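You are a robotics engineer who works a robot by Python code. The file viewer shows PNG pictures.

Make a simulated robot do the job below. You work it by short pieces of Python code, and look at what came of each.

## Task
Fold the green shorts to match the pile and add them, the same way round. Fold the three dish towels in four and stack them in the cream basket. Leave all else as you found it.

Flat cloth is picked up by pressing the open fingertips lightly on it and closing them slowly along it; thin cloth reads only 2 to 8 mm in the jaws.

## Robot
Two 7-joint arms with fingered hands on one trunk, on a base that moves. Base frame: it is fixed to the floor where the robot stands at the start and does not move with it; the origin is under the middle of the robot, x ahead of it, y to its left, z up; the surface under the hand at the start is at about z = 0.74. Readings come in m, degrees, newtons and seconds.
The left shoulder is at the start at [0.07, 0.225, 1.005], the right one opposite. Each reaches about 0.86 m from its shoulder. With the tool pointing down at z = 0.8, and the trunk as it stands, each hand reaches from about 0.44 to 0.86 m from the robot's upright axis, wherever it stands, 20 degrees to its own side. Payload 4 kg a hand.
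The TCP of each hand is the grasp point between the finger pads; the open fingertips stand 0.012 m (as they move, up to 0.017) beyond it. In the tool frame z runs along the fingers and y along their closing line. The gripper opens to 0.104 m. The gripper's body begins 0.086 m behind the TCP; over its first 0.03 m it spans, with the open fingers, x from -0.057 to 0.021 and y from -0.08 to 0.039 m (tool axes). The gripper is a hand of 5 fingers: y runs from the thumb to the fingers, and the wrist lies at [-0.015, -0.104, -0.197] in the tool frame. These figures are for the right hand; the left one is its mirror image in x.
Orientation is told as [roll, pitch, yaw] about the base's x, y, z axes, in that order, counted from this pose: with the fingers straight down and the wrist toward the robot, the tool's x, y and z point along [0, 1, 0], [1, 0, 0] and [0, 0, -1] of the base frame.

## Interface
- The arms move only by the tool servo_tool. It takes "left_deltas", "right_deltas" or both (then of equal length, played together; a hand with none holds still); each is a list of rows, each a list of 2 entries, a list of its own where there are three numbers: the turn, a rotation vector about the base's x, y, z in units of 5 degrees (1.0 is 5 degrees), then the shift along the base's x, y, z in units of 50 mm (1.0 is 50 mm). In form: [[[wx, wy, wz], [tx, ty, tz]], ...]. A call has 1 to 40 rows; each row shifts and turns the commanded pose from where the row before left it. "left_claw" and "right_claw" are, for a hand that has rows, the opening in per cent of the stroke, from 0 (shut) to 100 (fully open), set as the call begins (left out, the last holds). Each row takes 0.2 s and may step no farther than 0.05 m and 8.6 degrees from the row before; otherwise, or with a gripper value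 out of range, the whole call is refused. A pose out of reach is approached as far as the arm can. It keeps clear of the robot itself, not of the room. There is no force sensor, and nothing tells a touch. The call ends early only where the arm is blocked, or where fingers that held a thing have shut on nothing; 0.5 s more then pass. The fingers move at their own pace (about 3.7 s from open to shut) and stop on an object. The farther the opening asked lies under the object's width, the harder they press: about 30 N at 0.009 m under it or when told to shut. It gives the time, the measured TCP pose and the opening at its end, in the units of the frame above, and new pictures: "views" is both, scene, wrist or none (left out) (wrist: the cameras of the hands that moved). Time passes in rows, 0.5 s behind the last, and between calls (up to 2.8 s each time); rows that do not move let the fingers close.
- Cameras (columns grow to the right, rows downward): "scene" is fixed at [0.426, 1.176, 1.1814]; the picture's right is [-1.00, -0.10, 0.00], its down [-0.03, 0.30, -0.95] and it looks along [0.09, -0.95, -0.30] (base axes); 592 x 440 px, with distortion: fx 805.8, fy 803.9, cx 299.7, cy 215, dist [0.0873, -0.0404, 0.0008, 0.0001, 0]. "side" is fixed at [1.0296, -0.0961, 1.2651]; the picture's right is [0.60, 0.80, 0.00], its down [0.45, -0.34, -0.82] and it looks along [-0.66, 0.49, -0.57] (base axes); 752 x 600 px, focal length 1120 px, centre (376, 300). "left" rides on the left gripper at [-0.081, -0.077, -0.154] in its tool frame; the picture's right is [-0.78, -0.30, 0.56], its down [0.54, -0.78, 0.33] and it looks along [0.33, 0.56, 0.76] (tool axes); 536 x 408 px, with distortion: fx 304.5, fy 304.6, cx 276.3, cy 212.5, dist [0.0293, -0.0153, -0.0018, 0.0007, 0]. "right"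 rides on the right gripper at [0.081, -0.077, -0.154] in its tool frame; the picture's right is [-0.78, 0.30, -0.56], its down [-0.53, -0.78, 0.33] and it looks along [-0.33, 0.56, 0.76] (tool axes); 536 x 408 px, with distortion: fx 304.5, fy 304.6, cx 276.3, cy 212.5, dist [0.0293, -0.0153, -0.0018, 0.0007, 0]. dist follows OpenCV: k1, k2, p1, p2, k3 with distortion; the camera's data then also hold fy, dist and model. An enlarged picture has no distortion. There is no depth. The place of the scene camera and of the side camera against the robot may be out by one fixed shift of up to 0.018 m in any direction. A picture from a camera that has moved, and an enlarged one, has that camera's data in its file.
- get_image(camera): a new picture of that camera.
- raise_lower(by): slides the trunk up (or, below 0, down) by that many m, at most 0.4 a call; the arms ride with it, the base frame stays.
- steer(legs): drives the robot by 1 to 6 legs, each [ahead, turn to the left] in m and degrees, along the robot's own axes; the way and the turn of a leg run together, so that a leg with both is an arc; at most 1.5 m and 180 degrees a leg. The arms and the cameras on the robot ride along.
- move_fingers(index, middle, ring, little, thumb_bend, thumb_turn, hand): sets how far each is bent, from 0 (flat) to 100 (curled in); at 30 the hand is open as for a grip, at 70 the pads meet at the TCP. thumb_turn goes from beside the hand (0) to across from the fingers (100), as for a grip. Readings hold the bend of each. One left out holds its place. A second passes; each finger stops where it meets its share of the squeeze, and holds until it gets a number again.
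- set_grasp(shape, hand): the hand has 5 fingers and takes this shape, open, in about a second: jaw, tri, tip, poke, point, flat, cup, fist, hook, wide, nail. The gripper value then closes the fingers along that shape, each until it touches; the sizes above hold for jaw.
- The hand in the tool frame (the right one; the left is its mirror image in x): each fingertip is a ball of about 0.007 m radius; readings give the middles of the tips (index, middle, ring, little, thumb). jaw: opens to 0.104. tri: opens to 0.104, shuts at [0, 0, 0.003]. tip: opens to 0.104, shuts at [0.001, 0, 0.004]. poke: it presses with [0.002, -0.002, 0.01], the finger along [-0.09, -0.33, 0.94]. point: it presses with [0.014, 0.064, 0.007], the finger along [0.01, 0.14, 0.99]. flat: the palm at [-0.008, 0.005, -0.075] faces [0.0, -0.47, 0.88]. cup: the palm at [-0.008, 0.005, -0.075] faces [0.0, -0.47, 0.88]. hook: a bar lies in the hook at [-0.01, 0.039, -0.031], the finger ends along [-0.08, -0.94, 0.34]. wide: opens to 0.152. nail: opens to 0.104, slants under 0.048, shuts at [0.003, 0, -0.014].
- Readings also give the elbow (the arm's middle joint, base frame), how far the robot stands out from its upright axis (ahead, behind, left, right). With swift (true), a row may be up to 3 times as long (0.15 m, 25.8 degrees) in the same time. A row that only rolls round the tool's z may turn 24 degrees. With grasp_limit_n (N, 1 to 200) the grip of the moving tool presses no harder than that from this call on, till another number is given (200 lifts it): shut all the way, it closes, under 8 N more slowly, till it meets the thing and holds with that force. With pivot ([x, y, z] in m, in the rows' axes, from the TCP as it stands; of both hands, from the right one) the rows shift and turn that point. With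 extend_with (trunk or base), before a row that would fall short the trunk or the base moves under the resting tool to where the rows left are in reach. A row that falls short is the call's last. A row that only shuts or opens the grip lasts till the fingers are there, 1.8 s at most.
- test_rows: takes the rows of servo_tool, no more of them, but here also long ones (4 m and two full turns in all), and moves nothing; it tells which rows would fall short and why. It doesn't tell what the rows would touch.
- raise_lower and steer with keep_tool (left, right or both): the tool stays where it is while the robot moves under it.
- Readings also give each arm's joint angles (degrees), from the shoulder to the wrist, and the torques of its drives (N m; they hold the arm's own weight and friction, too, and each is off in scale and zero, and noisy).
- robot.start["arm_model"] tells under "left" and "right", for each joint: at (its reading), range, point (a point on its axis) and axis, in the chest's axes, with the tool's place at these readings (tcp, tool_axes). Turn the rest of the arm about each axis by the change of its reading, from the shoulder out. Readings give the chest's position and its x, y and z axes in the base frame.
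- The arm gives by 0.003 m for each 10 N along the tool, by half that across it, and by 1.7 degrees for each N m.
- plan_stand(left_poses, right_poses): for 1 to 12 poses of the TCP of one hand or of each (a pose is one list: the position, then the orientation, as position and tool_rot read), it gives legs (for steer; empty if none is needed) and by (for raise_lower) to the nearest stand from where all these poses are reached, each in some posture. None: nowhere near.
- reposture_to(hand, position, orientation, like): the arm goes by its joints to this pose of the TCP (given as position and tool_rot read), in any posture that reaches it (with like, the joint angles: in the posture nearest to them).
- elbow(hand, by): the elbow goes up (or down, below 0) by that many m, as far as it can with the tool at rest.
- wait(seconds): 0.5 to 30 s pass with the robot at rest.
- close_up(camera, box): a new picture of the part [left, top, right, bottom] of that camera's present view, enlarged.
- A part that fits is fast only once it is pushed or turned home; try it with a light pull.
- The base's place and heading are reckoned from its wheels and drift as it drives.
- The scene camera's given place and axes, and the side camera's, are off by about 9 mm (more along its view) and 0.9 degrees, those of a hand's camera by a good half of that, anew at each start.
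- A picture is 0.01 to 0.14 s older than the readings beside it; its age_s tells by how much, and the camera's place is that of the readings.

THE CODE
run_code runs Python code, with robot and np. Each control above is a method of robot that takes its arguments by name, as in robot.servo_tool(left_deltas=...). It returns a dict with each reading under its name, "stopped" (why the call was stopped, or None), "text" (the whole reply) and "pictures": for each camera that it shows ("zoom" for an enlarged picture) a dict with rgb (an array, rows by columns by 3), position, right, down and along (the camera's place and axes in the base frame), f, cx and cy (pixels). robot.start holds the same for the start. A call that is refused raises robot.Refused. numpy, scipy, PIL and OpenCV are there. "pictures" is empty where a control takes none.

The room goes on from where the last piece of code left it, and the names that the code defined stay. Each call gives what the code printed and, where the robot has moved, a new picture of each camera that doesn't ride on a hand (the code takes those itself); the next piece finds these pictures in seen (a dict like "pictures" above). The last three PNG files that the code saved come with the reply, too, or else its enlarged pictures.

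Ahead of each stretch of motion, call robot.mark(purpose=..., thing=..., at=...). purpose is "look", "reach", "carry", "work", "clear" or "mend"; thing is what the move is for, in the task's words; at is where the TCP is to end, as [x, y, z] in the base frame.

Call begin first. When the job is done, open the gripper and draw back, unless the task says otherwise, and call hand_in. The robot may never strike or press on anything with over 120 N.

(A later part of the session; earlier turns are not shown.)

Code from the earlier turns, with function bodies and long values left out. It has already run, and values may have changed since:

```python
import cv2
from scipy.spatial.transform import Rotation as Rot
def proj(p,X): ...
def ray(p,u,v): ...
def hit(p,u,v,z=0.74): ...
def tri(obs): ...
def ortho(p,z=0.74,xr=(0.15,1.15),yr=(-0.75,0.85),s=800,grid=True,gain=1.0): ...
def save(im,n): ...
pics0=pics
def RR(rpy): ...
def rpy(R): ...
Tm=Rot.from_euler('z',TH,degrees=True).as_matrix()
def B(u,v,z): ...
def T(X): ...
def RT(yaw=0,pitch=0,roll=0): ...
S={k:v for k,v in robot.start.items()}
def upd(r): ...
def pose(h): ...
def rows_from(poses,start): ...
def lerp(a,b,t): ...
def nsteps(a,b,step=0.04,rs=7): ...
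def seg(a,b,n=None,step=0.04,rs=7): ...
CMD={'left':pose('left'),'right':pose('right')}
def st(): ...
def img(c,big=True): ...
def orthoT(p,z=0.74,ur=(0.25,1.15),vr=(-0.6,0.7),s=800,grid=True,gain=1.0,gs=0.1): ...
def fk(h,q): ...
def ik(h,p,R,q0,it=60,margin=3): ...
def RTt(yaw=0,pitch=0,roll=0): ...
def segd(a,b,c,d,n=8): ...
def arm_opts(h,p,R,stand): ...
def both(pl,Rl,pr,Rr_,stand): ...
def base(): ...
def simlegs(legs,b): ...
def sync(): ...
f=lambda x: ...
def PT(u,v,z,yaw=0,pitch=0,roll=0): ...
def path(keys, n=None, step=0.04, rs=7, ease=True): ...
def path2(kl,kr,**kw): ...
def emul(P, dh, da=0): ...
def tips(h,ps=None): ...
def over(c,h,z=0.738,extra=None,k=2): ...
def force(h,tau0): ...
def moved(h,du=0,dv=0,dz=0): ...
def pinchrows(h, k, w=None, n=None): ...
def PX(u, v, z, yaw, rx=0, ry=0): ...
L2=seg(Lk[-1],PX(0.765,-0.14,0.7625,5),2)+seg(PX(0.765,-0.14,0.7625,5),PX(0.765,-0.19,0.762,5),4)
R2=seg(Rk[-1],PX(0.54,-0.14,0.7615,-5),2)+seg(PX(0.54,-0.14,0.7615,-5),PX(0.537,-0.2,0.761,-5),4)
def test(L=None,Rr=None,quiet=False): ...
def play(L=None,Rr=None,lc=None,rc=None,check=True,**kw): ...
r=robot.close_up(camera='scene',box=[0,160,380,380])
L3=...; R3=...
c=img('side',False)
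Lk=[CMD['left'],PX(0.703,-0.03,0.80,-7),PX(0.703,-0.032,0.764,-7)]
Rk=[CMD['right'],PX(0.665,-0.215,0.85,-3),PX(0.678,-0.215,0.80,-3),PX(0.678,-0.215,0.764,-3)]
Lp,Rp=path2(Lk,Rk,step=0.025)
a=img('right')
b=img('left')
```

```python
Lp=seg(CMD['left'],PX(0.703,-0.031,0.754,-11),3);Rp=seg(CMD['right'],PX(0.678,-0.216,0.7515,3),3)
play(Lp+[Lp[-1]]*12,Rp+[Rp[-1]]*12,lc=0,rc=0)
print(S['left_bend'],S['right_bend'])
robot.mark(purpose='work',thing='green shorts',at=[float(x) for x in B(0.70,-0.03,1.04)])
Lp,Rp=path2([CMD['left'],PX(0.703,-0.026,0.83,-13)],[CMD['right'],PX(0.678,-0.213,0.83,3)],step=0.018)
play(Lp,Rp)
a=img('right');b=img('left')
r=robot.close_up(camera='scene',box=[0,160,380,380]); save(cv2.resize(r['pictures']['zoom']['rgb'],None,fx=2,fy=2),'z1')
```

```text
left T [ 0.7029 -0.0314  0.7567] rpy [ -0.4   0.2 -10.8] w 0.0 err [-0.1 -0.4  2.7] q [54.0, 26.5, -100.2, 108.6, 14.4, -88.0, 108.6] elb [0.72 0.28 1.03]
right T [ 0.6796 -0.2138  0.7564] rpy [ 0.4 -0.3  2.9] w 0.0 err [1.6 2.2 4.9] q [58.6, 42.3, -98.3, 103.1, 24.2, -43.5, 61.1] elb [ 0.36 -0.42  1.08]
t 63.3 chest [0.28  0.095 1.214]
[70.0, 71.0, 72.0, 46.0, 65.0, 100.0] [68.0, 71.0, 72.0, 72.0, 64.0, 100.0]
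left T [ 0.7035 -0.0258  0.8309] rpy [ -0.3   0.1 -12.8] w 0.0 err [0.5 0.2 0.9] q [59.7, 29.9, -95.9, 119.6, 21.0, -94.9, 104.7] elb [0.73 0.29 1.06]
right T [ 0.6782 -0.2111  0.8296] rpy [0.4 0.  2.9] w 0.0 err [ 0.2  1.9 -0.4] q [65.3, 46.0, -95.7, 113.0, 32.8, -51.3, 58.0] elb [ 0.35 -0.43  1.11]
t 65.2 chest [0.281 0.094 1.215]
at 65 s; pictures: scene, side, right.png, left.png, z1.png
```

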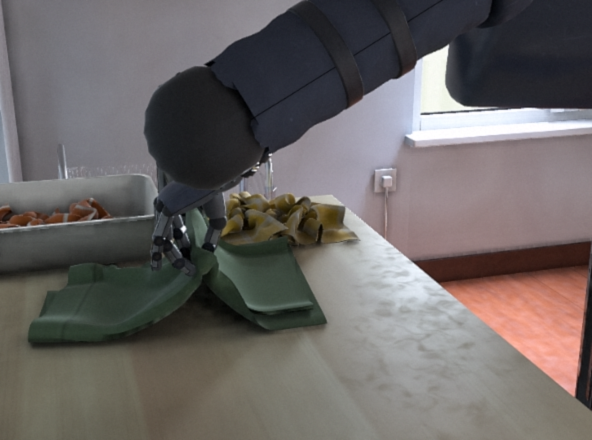

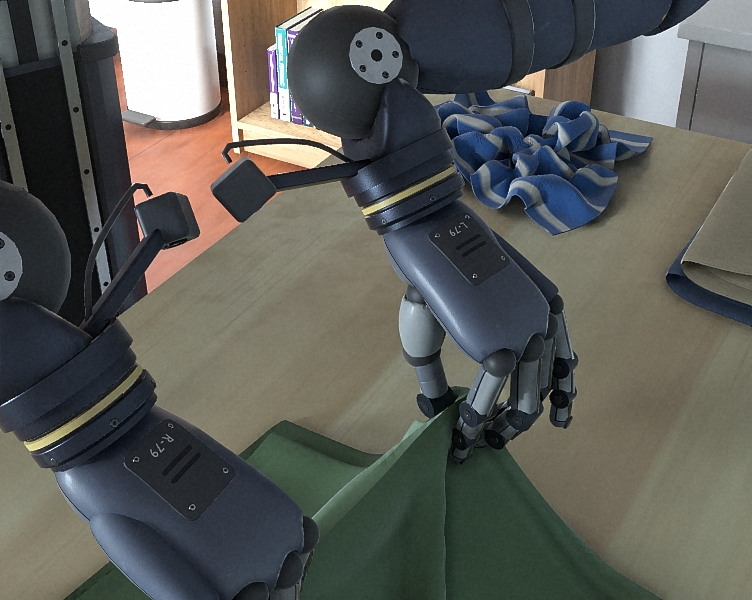

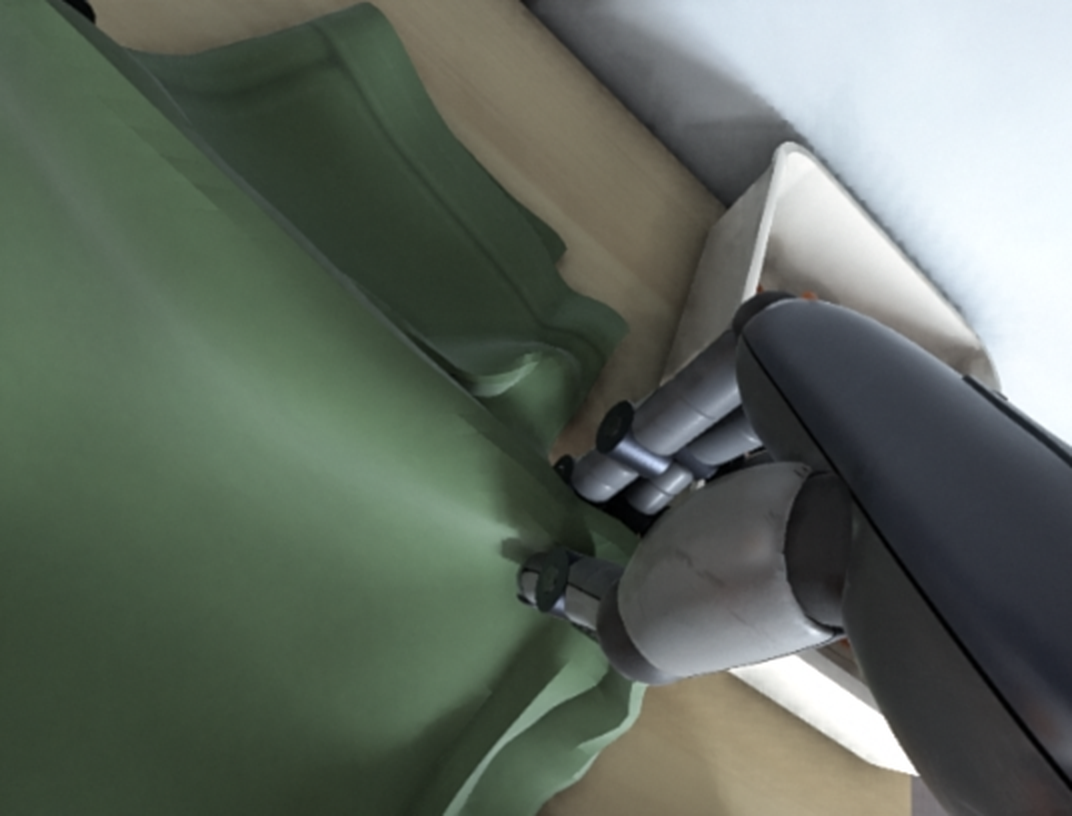

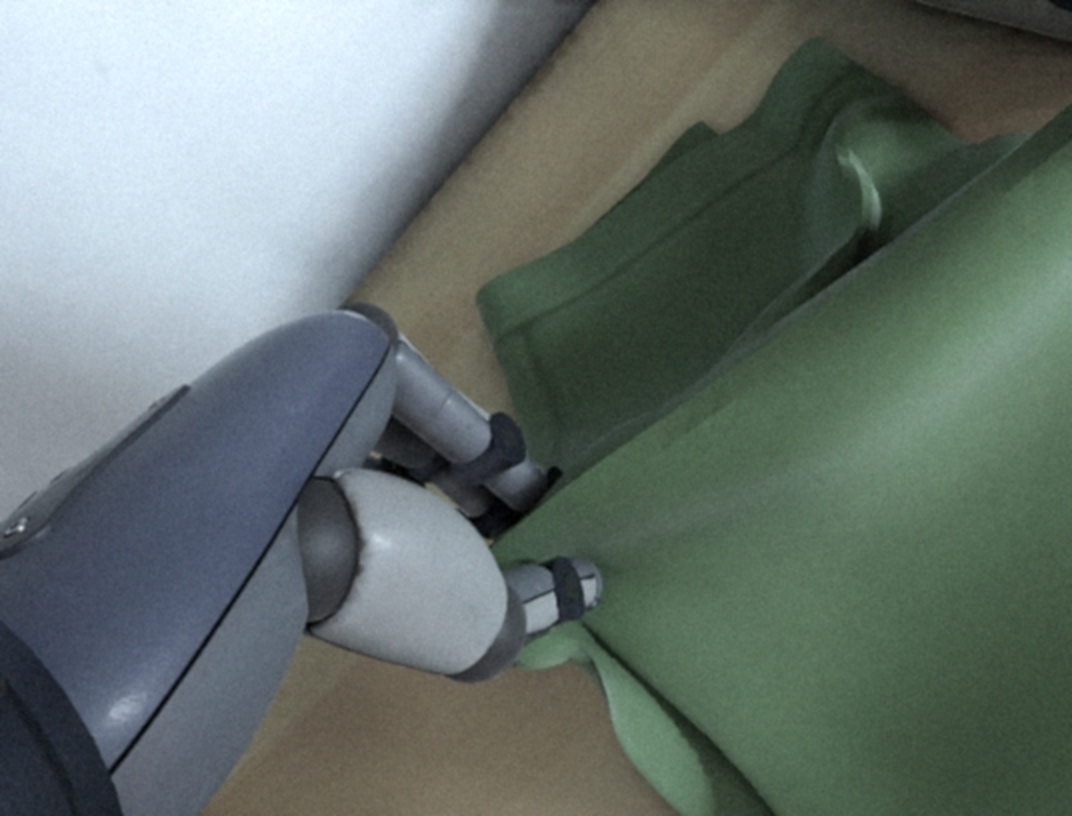

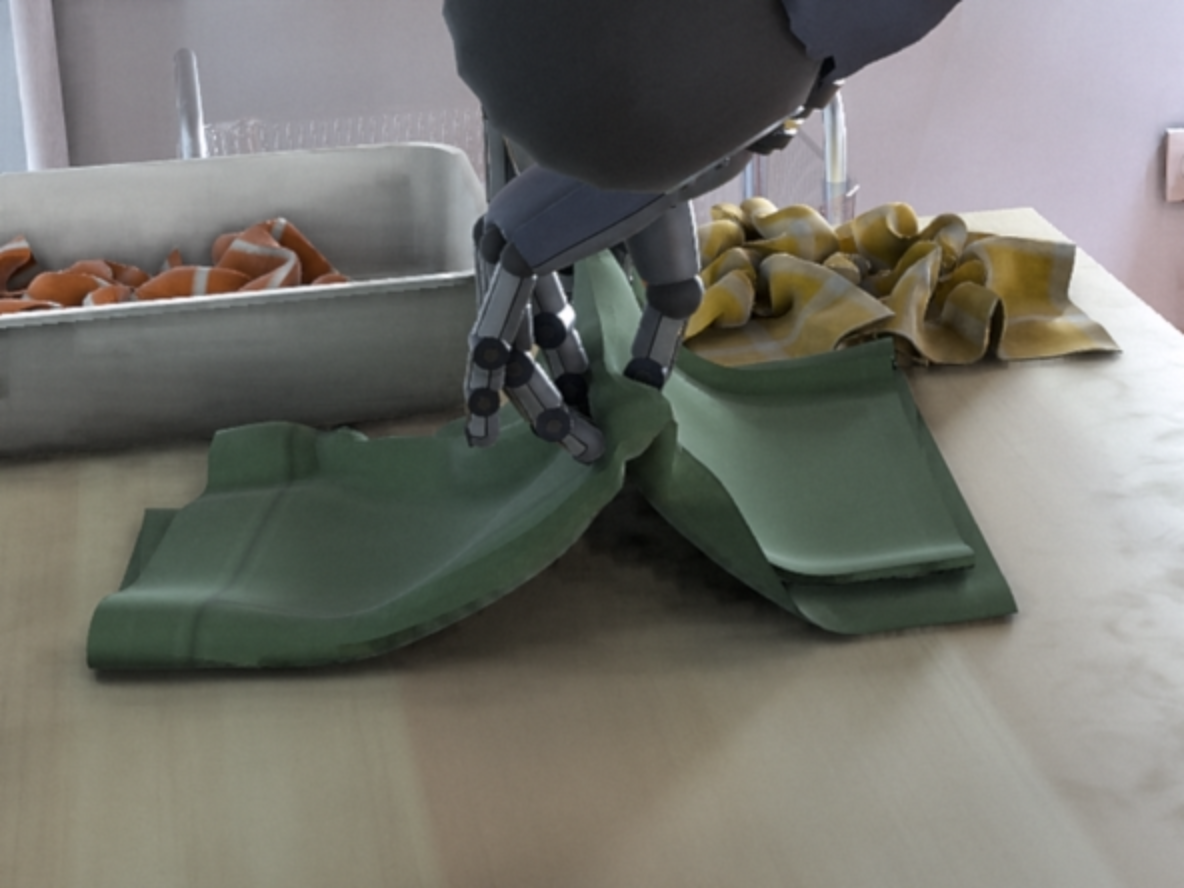

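```python
def pair(u,v,z,psi,d,toe=8,pitch=0,toeR=None):
    n=np.array([-np.sin(np.radians(psi)),np.cos(np.radians(psi))]);out=[]
    for sg,to in((1,toe),(-1,toe if toeR is None else toeR)):
        R=Tm@Rot.from_euler('z',psi,degrees=True).as_matrix()@Rot.from_euler('y',-pitch,degrees=True).as_matrix()@RTt(-sg*to)
        out.append((B(u+sg*n[0]*d/2,v+sg*n[1]*d/2,z),R))
    return out
def pairpath(keys,**kw):
    return path2([CMD['left']]+[k[0] for k in keys],[CMD['right']]+[k[1] for k in keys],**kw)
keys=[pair(0.695,-0.118,0.92,-7.7,0.189,6,12,11),pair(0.715,-0.11,1.0,-9,0.19,7,28,10),pair(0.77,-0.09,1.06,-15,0.19,8,35,9)]
Lp,Rp=pairpath(keys,step=0.03)
robot.mark(purpose='carry',thing='green shorts',at=[float(x) for x in B(0.76,0.56,0.79)])
play(Lp,Rp)
a=img('right');b=img('left')
```

```text
left T [0.795  0.0027 1.06  ] rpy [  5.  -34.2 -24.1] w 0.0 err [0.4 0.9 0. ] q [96.8, 41.5, -108.8, 139.5, 13.7, -98.0, 102.5] elb [0.76 0.34 1.24]
right T [ 0.7458 -0.1796  1.0591] rpy [ -6.1 -34.2  -3.8] w 0.0 err [ 0.3  2.2 -0.9] q [73.4, 41.0, -83.0, 130.6, 8.7, -74.9, 73.9] elb [ 0.39 -0.43  1.14]
t 68.0 chest [0.282 0.095 1.214]
at 69 s; pictures: scene, side, right.png, left.png
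```

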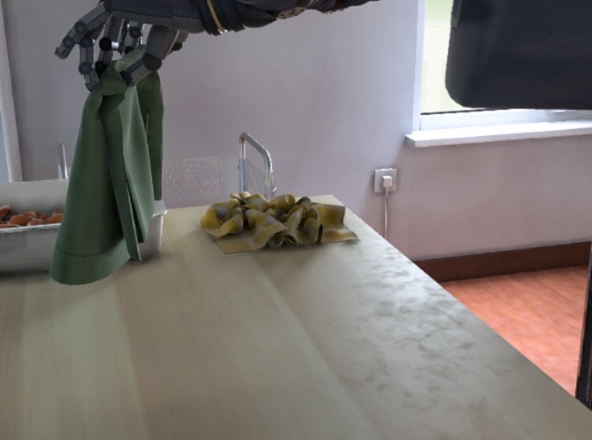

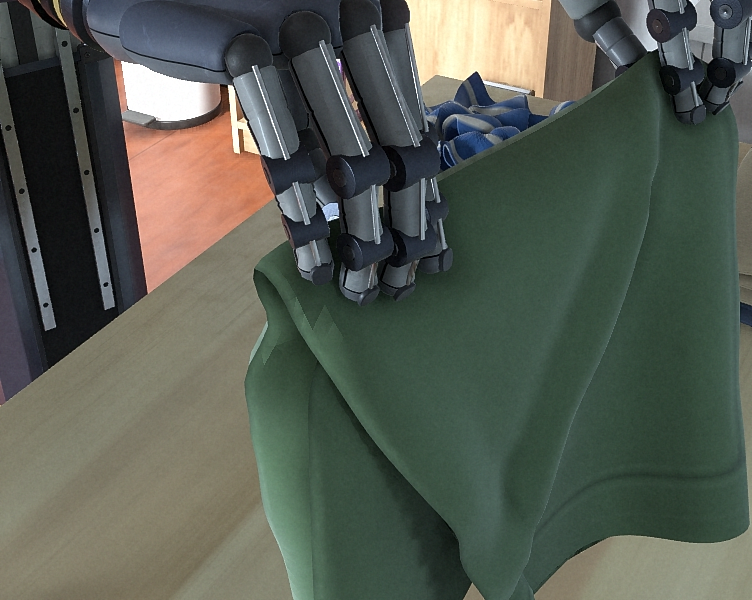

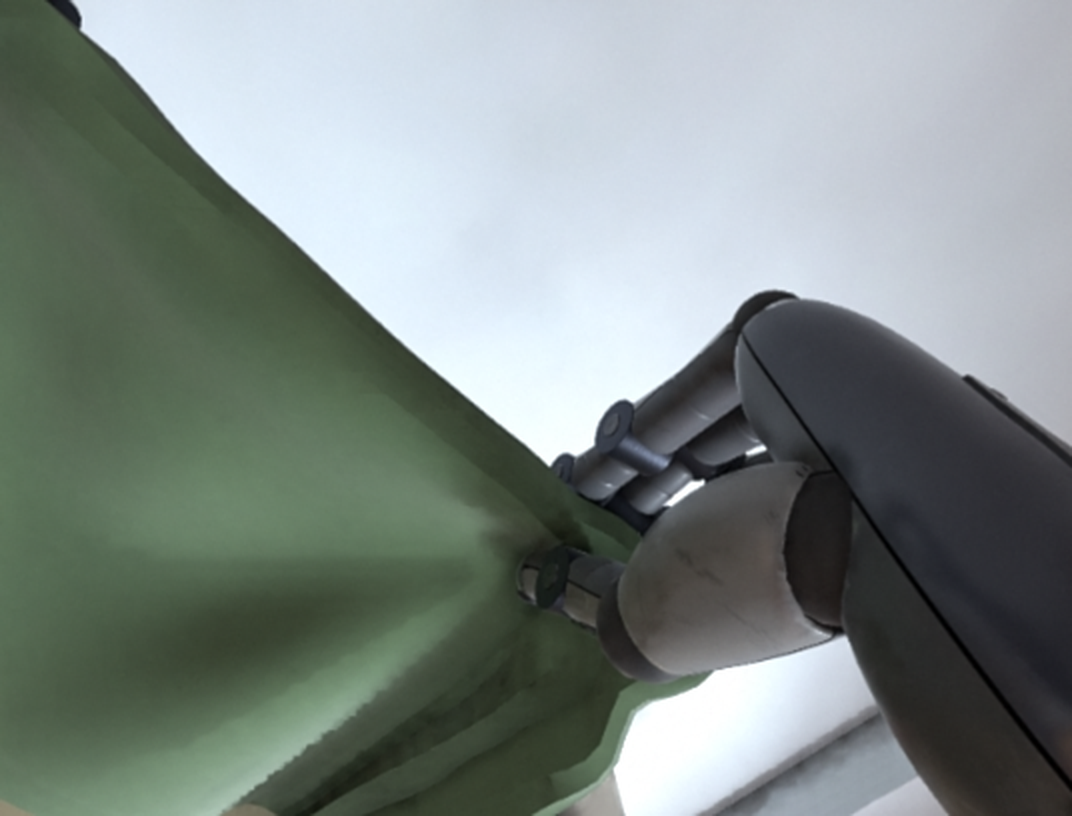

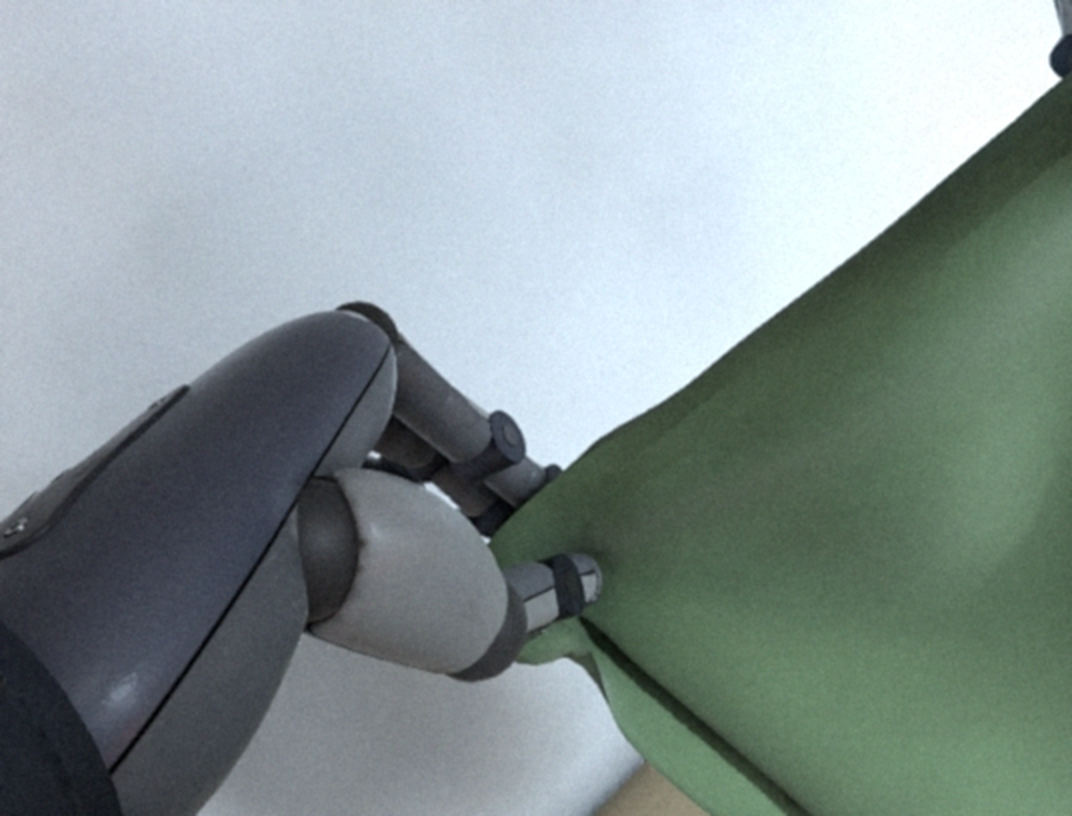

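```python
r=robot.close_up(camera='scene',box=[0,20,260,300]); save(cv2.resize(r['pictures']['zoom']['rgb'],None,fx=2,fy=2),'z1')
r=robot.close_up(camera='side',box=[330,330,700,600]); save(r['pictures']['zoom']['rgb'],'z2')
```

```text
at 70 s; pictures: z1.png, z2.png
```

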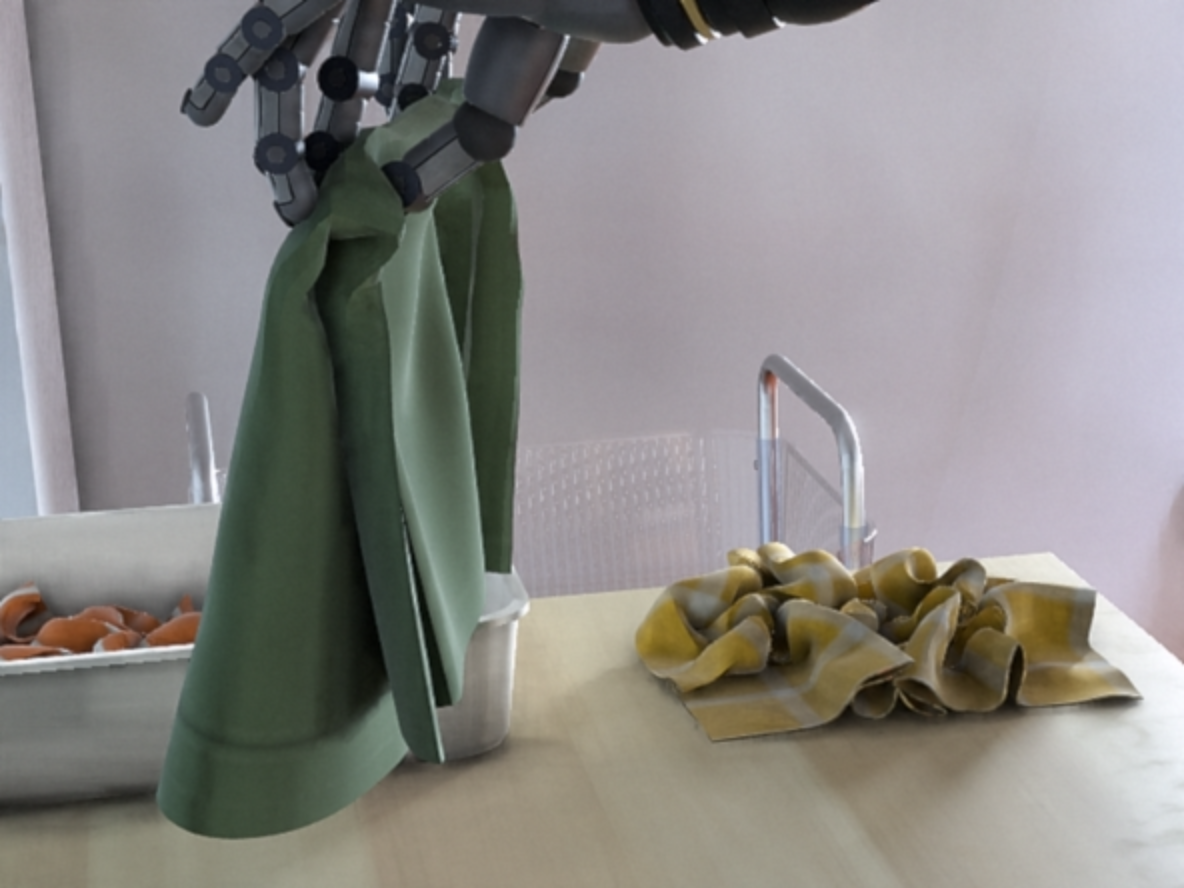

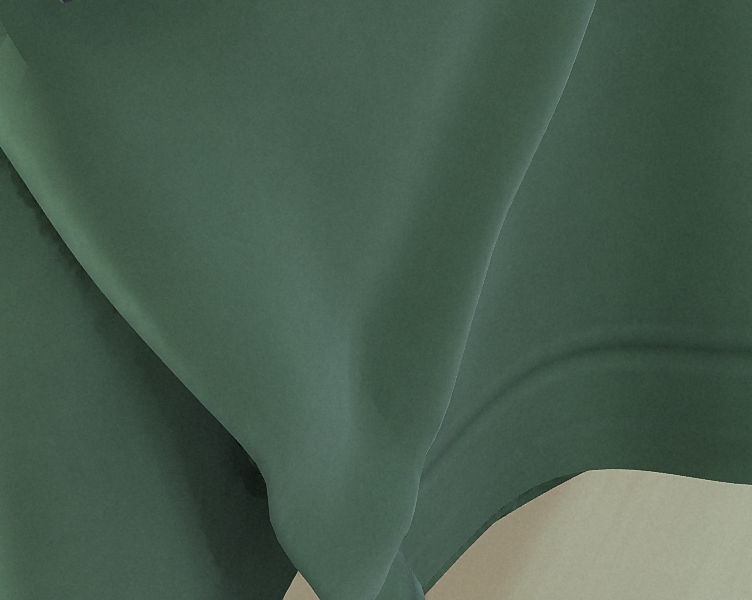

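```python
r=upd(robot.steer(legs=[[0,54]]));print(r['stopped']);sync();st();print(base())
keys=[pair(0.88,0.45,1.065,15,0.19,8,35),pair(0.985,0.467,1.045,0,0.19,8,35)]
keys2=[pair(0.985,0.467,1.012,0,0.19,8,35),pair(0.955,0.467,0.975,0,0.19,8,35),pair(0.89,0.467,0.91,0,0.19,8,35),pair(0.82,0.467,0.845,0,0.19,8,37),pair(0.765,0.467,0.795,0,0.19,8,40)]
Lp,Rp=pairpath(keys+keys2);test(Lp,Rp)
a=img('right');b=img('left')
```

```text
None
left T [0.6598 0.4543 1.0604] rpy [  5.1 -34.3  29.6] w 0.0 err [0. 0. 0.] q [96.8, 41.6, -108.7, 139.5, 13.5, -98.0, 102.3] elb [0.36 0.63 1.24]
right T [0.7782 0.3064 1.0587] rpy [ -6.1 -34.2  49.8] w 0.0 err [0. 0. 0.] q [73.3, 41.0, -82.9, 130.5, 8.5, -74.9, 73.9] elb [ 0.77 -0.13  1.14]
t 72.8 chest [0.282 0.094 1.214]
(np.float64(0.28396780556856976), np.float64(0.09290196661304292), 28.6)
every row is in reach
at 74 s; pictures: scene, side, right.png, left.png
```

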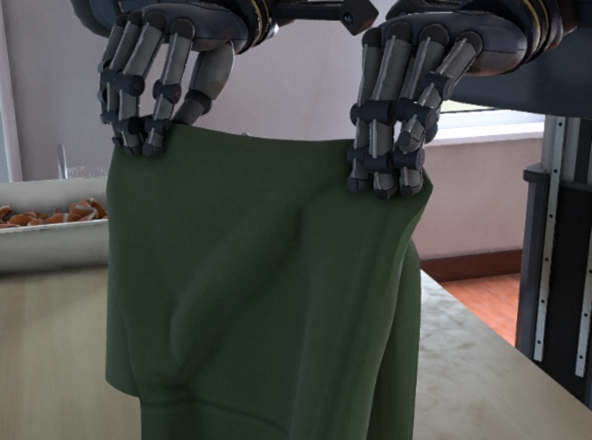

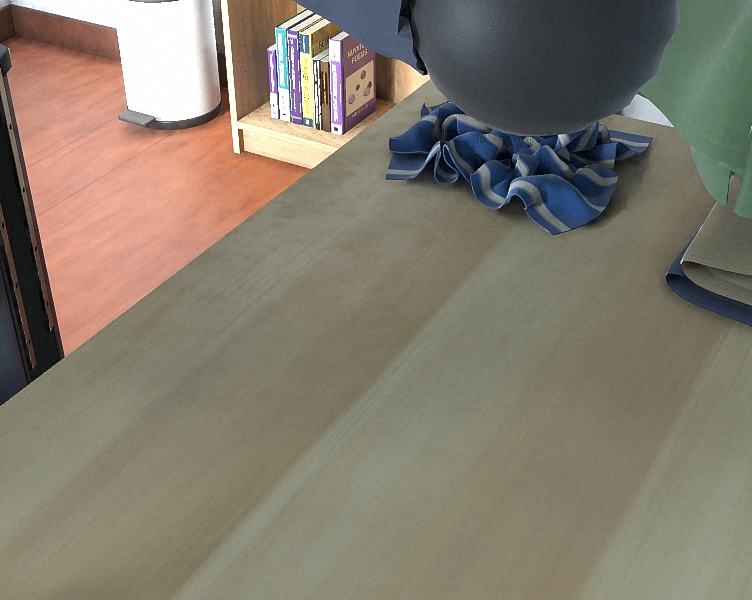

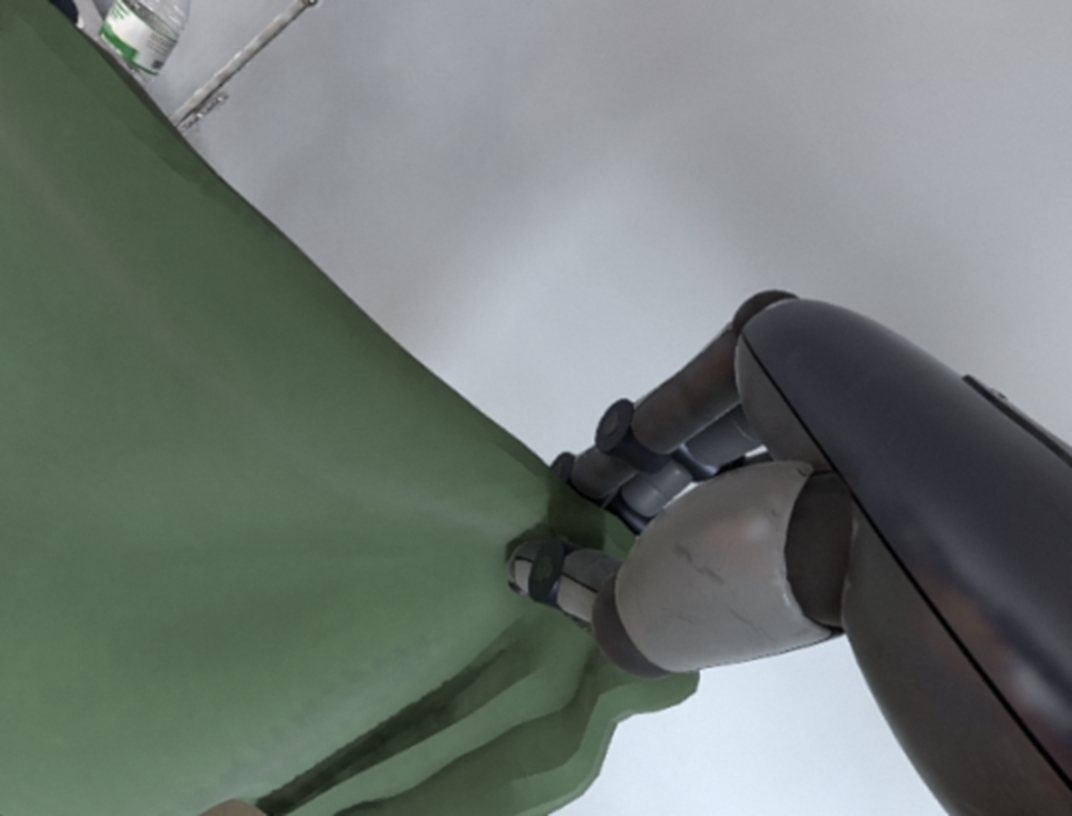

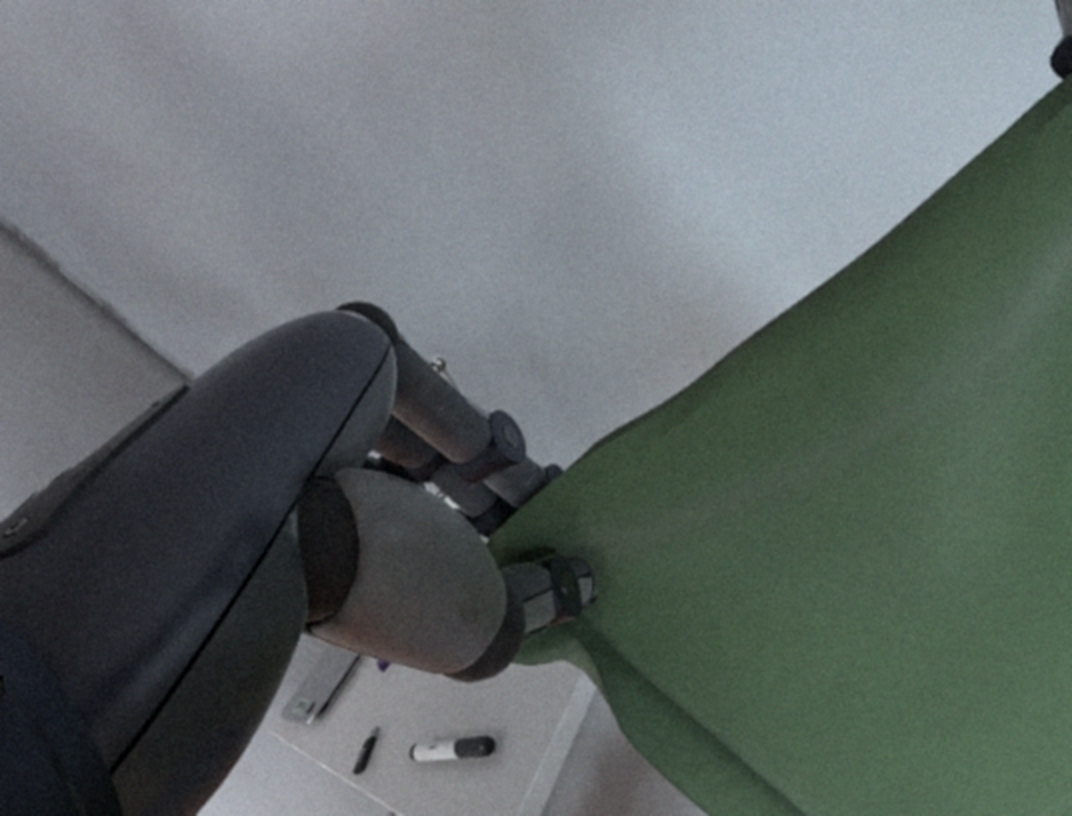

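```python
def tips_of(d,h): return np.array(d[h+'_position'])+np.array(d[h+'_fingertips'])@RR(d[h+'_tool_rot']).T
def draw(p,X,k=2,box=None):
    im=cv2.resize(p['rgb'],None,fx=k,fy=k,interpolation=cv2.INTER_CUBIC)
    for t in X:
        a=proj(p,t)*k+(k-1)/2
        if np.isfinite(a).all(): cv2.circle(im,tuple(a.round().astype(int)),3,(255,255,0),-1)
    if box: im=im[box[1]*k:box[3]*k,box[0]*k:box[2]*k]
    return im
save(draw(pics0['scene'],np.vstack([tips_of(robot.start,'left'),tips_of(robot.start,'right')]),3,(190,60,550,300)),'z1')
c=img('scene',False);save(draw(c,np.vstack([tips('left'),tips('right')]),3,(80,40,460,240)),'z2')
save(draw(pics0['side'],np.vstack([tips_of(robot.start,'left'),tips_of(robot.start,'right')]),3,(250,40,460,200)),'z3')
```

```text
at 74 s; pictures: z1.png, z2.png, z3.png
```

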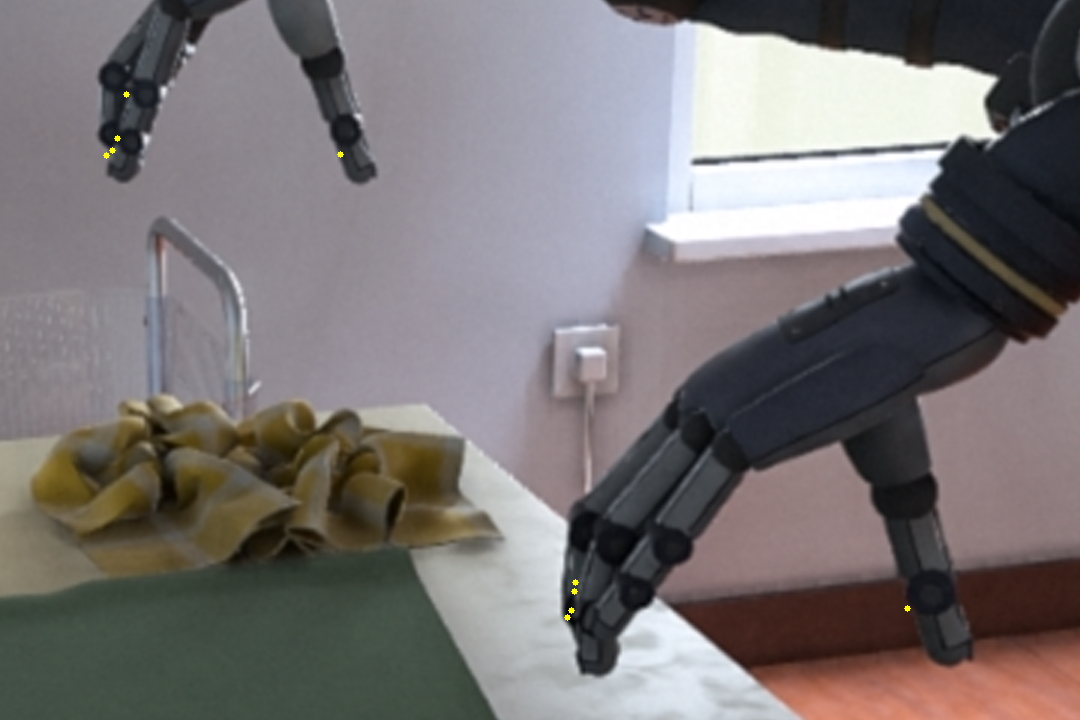

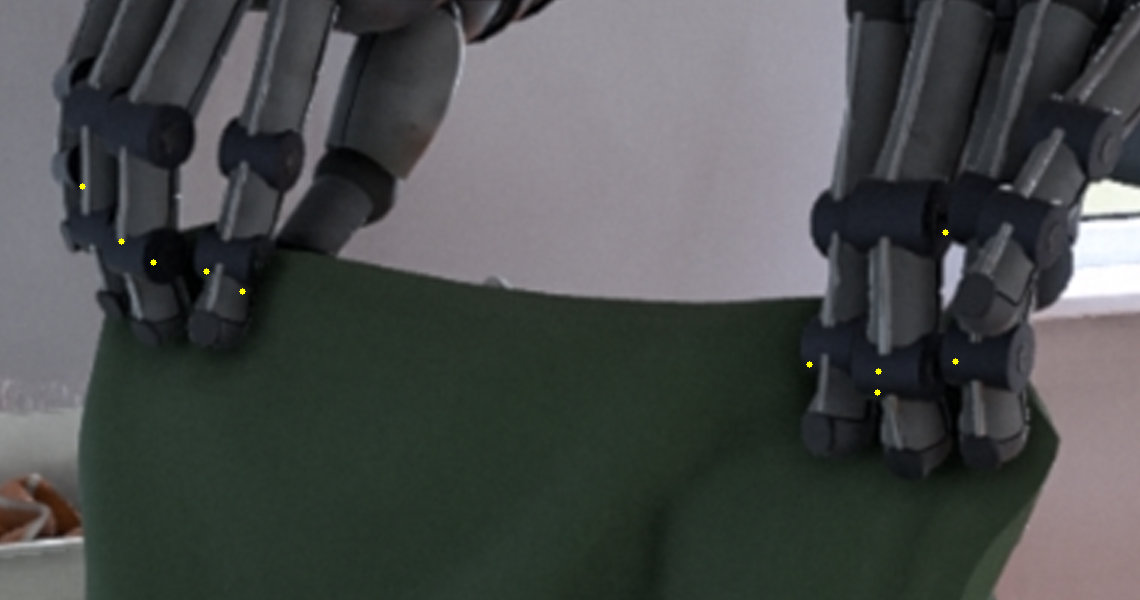

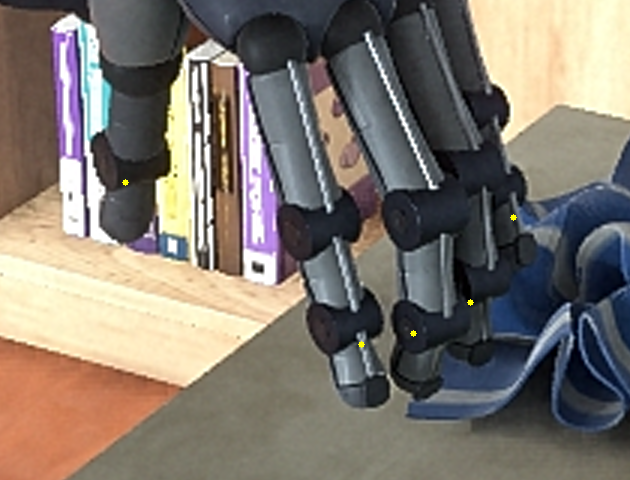

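```python
keys=[pair(0.87,0.445,1.065,17,0.19,8,35),pair(0.975,0.467,1.04,0,0.19,8,35)]
Lp,Rp=pairpath(keys,step=0.03,rs=5)
play(Lp+[Lp[-1]]*2,Rp+[Rp[-1]]*2)
keys2=[pair(0.973,0.467,1.015,0,0.19,8,35),pair(0.948,0.467,0.978,0,0.19,8,35),pair(0.885,0.467,0.915,0,0.19,8,35),pair(0.82,0.467,0.853,0,0.19,8,37),pair(0.778,0.467,0.81,0,0.19,8,40)]
Lp,Rp=pairpath(keys2,step=0.02)
play(Lp,Rp)
a=img('right');b=img('left')
```

```text
left T [0.9751 0.5614 1.04  ] rpy [  5.5 -34.5  -9.7] w 0.0 err [ 0.1 -0.6  0. ] q [95.2, 14.7, -124.9, 43.3, 27.1, 10.9, 83.5] elb [0.49 0.54 1.23]
right T [0.974  0.3726 1.0396] rpy [ -5.6 -34.4  10.1] w 0.0 err [-1.   0.6 -0.4] q [75.8, 13.4, -80.7, 75.5, 3.9, -85.0, 81.2] elb [0.76 0.03 1.14]
t 77.4 chest [0.281 0.095 1.214]
left T [0.7781 0.5615 0.8107] rpy [  6.5 -39.7 -10.3] w 0.0 err [ 0.1 -0.5  0.7] q [34.6, 39.2, -57.2, 74.1, 3.3, 6.7, 42.9] elb [0.28 0.57 1.  ]
right T [0.7772 0.3725 0.8105] rpy [ -6.7 -39.4  10.7] w 0.0 err [-0.8  0.5  0.5] q [50.6, 0.9, -99.5, 74.4, -19.1, -101.0, 105.9] elb [0.67 0.07 1.  ]
t 81.8 chest [0.281 0.095 1.214]
at 82 s; pictures: scene, side, right.png, left.png
```

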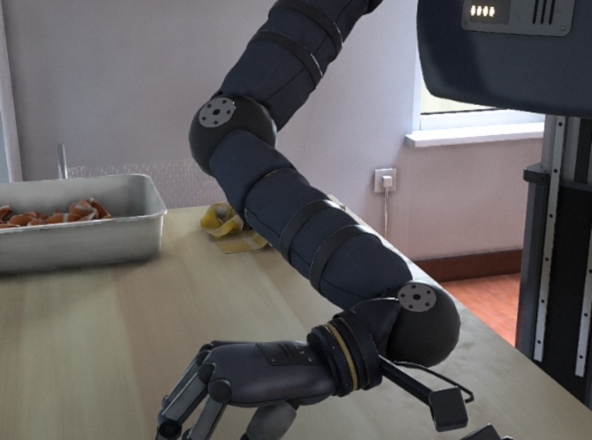

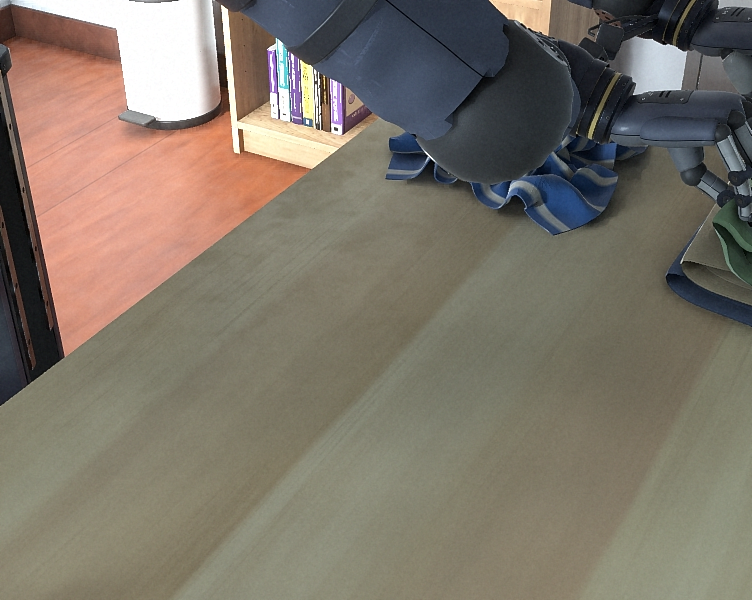

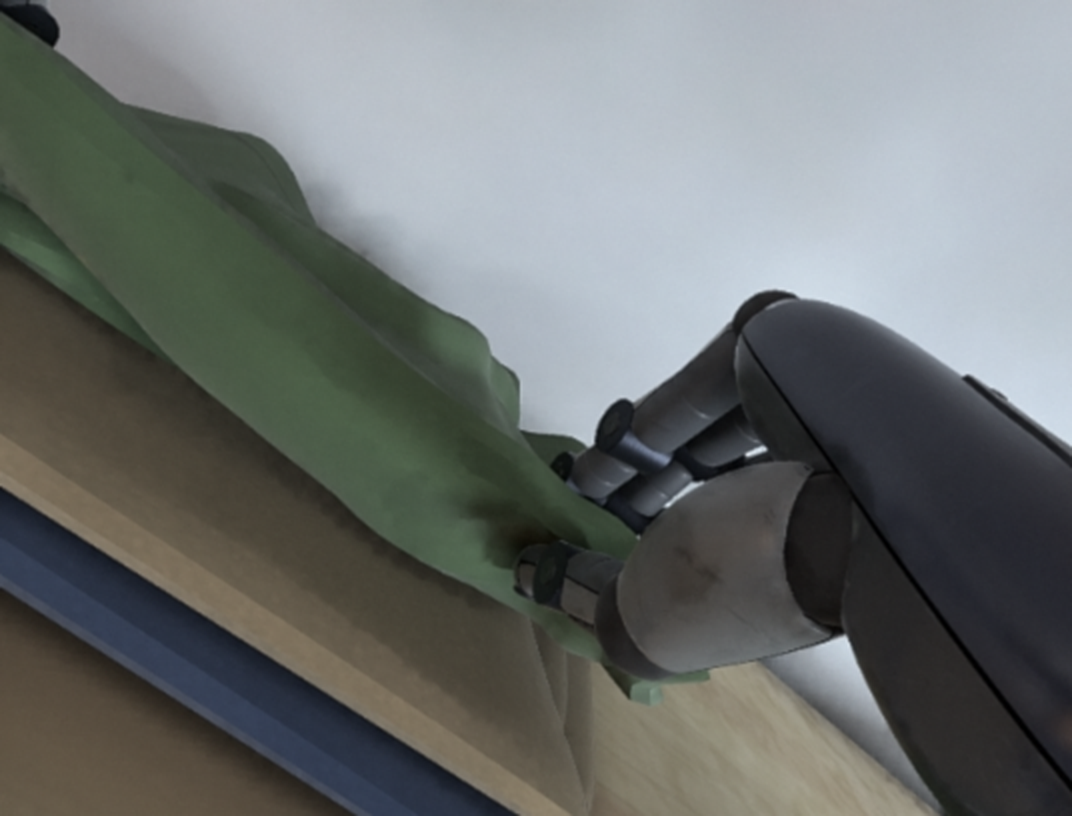

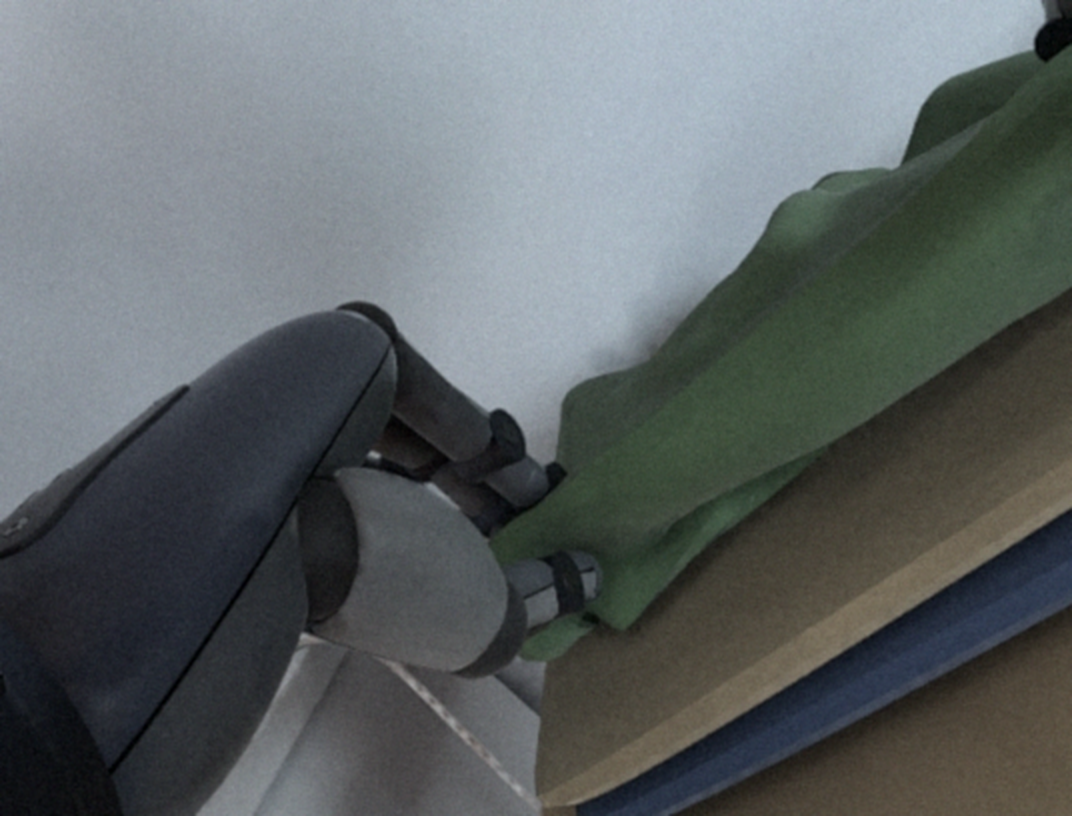

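```python
for z in (0.76,0.767):
    print(z,T(hit(b,268,396,z)).round(4),T(hit(b,400,320,z)).round(4),T(hit(a,291,403,z)).round(4),T(hit(a,100,288,z)).round(4),T(hit(b,275,335,z)).round(4))
print(T(hit(b,313,314,0.77)),T(hit(b,265,329,0.79)),T(hit(a,325,350,0.79)))
r=robot.close_up(camera='side',box=[620,150,752,330]); save(r['pictures']['zoom']['rgb'],'z2')
```

```text
0.76 [0.7528 0.6136 0.76  ] [0.745  0.5198 0.76  ] [0.7511 0.3144 0.76  ] [0.7431 0.4434 0.76  ] [0.8044 0.6117 0.76  ]
0.767 [0.7439 0.6059 0.767 ] [0.7366 0.5181 0.767 ] [0.7424 0.3223 0.767 ] [0.7349 0.4433 0.767 ] [0.7923 0.6042 0.767 ]
[0.78016612 0.56638828 0.77      ] [0.76511244 0.58880827 0.79      ] [0.77355376 0.30900365 0.79      ]
at 82 s; pictures: z2.png
```

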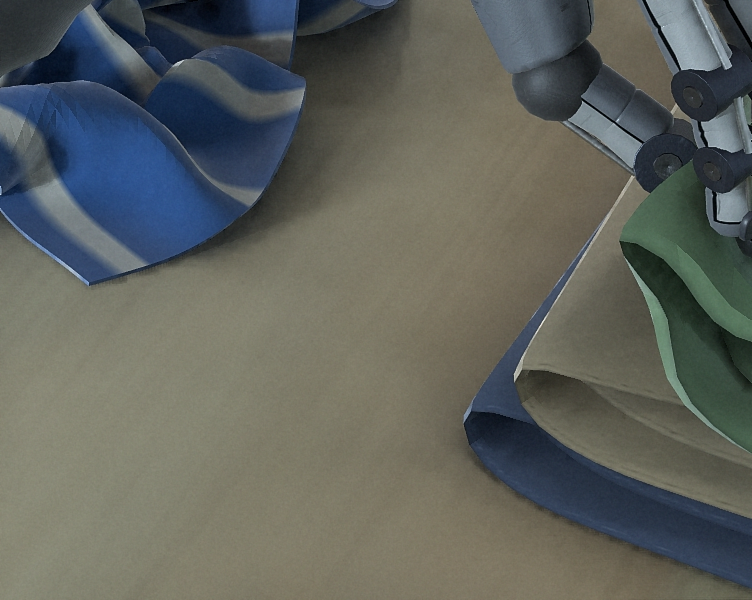

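```python
Lp,Rp=pairpath([pair(0.766,0.471,0.795,0,0.19,8,40)],step=0.008)
play(Lp,Rp)
robot.mark(purpose='clear',thing='green shorts',at=[float(x) for x in B(0.66,0.58,0.95)])
k1=pair(0.764,0.471,0.803,0,0.19,8,38)
Lp=seg(CMD['left'],k1[0],6);Rp=seg(CMD['right'],k1[1],6)
L2,R2=path2([k1[0],pair(0.74,0.471,0.84,0,0.20,8,33)[0],PX(0.66,0.57,0.95,-8,0,-5)],[k1[1],pair(0.74,0.471,0.84,0,0.20,8,33)[1],PX(0.68,0.30,0.95,15,0,-5)],step=0.03)
play(Lp+L2,Rp+R2,lc=50,rc=50)
a=img('right');b=img('left')
save(np.hstack([orthoT(q,0.775,(0.6,1.1),(0.2,0.7),1200,gain=1.4) for q in (a,b)]),'o1')
```

```text
left T [0.7671 0.5641 0.799 ] rpy [  6.4 -40.1 -10.3] w 0.0 err [ 1.1 -1.9  4. ] q [32.0, 39.1, -55.2, 73.1, 3.0, 9.1, 41.6] elb [0.27 0.57 0.99]
right T [0.7657 0.3758 0.7962] rpy [ -6.8 -39.5  10.8] w 0.0 err [-0.3 -0.2  1.2] q [48.7, -1.1, -100.1, 71.3, -20.2, -100.6, 107.1] elb [0.65 0.07 0.99]
t 83.0 chest [0.281 0.094 1.214]
left T [0.6601 0.5708 0.9496] rpy [ 0.5 -4.9 -7.9] w 0.0543 err [ 0.1  0.8 -0.4] q [107.9, 58.8, -127.1, 105.7, 82.1, -25.5, 14.8] elb [0.26 0.65 1.26]
right T [0.6803 0.3005 0.9507] rpy [-1.2 -4.8 15.1] w 0.0521 err [0.3 0.5 0.7] q [66.6, 16.1, -83.5, 120.0, 28.6, -115.0, 100.5] elb [0.75 0.01 1.09]
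t 86.6 chest [0.282 0.095 1.214]
at 87 s; pictures: scene, side, right.png, left.png, o1.png
```

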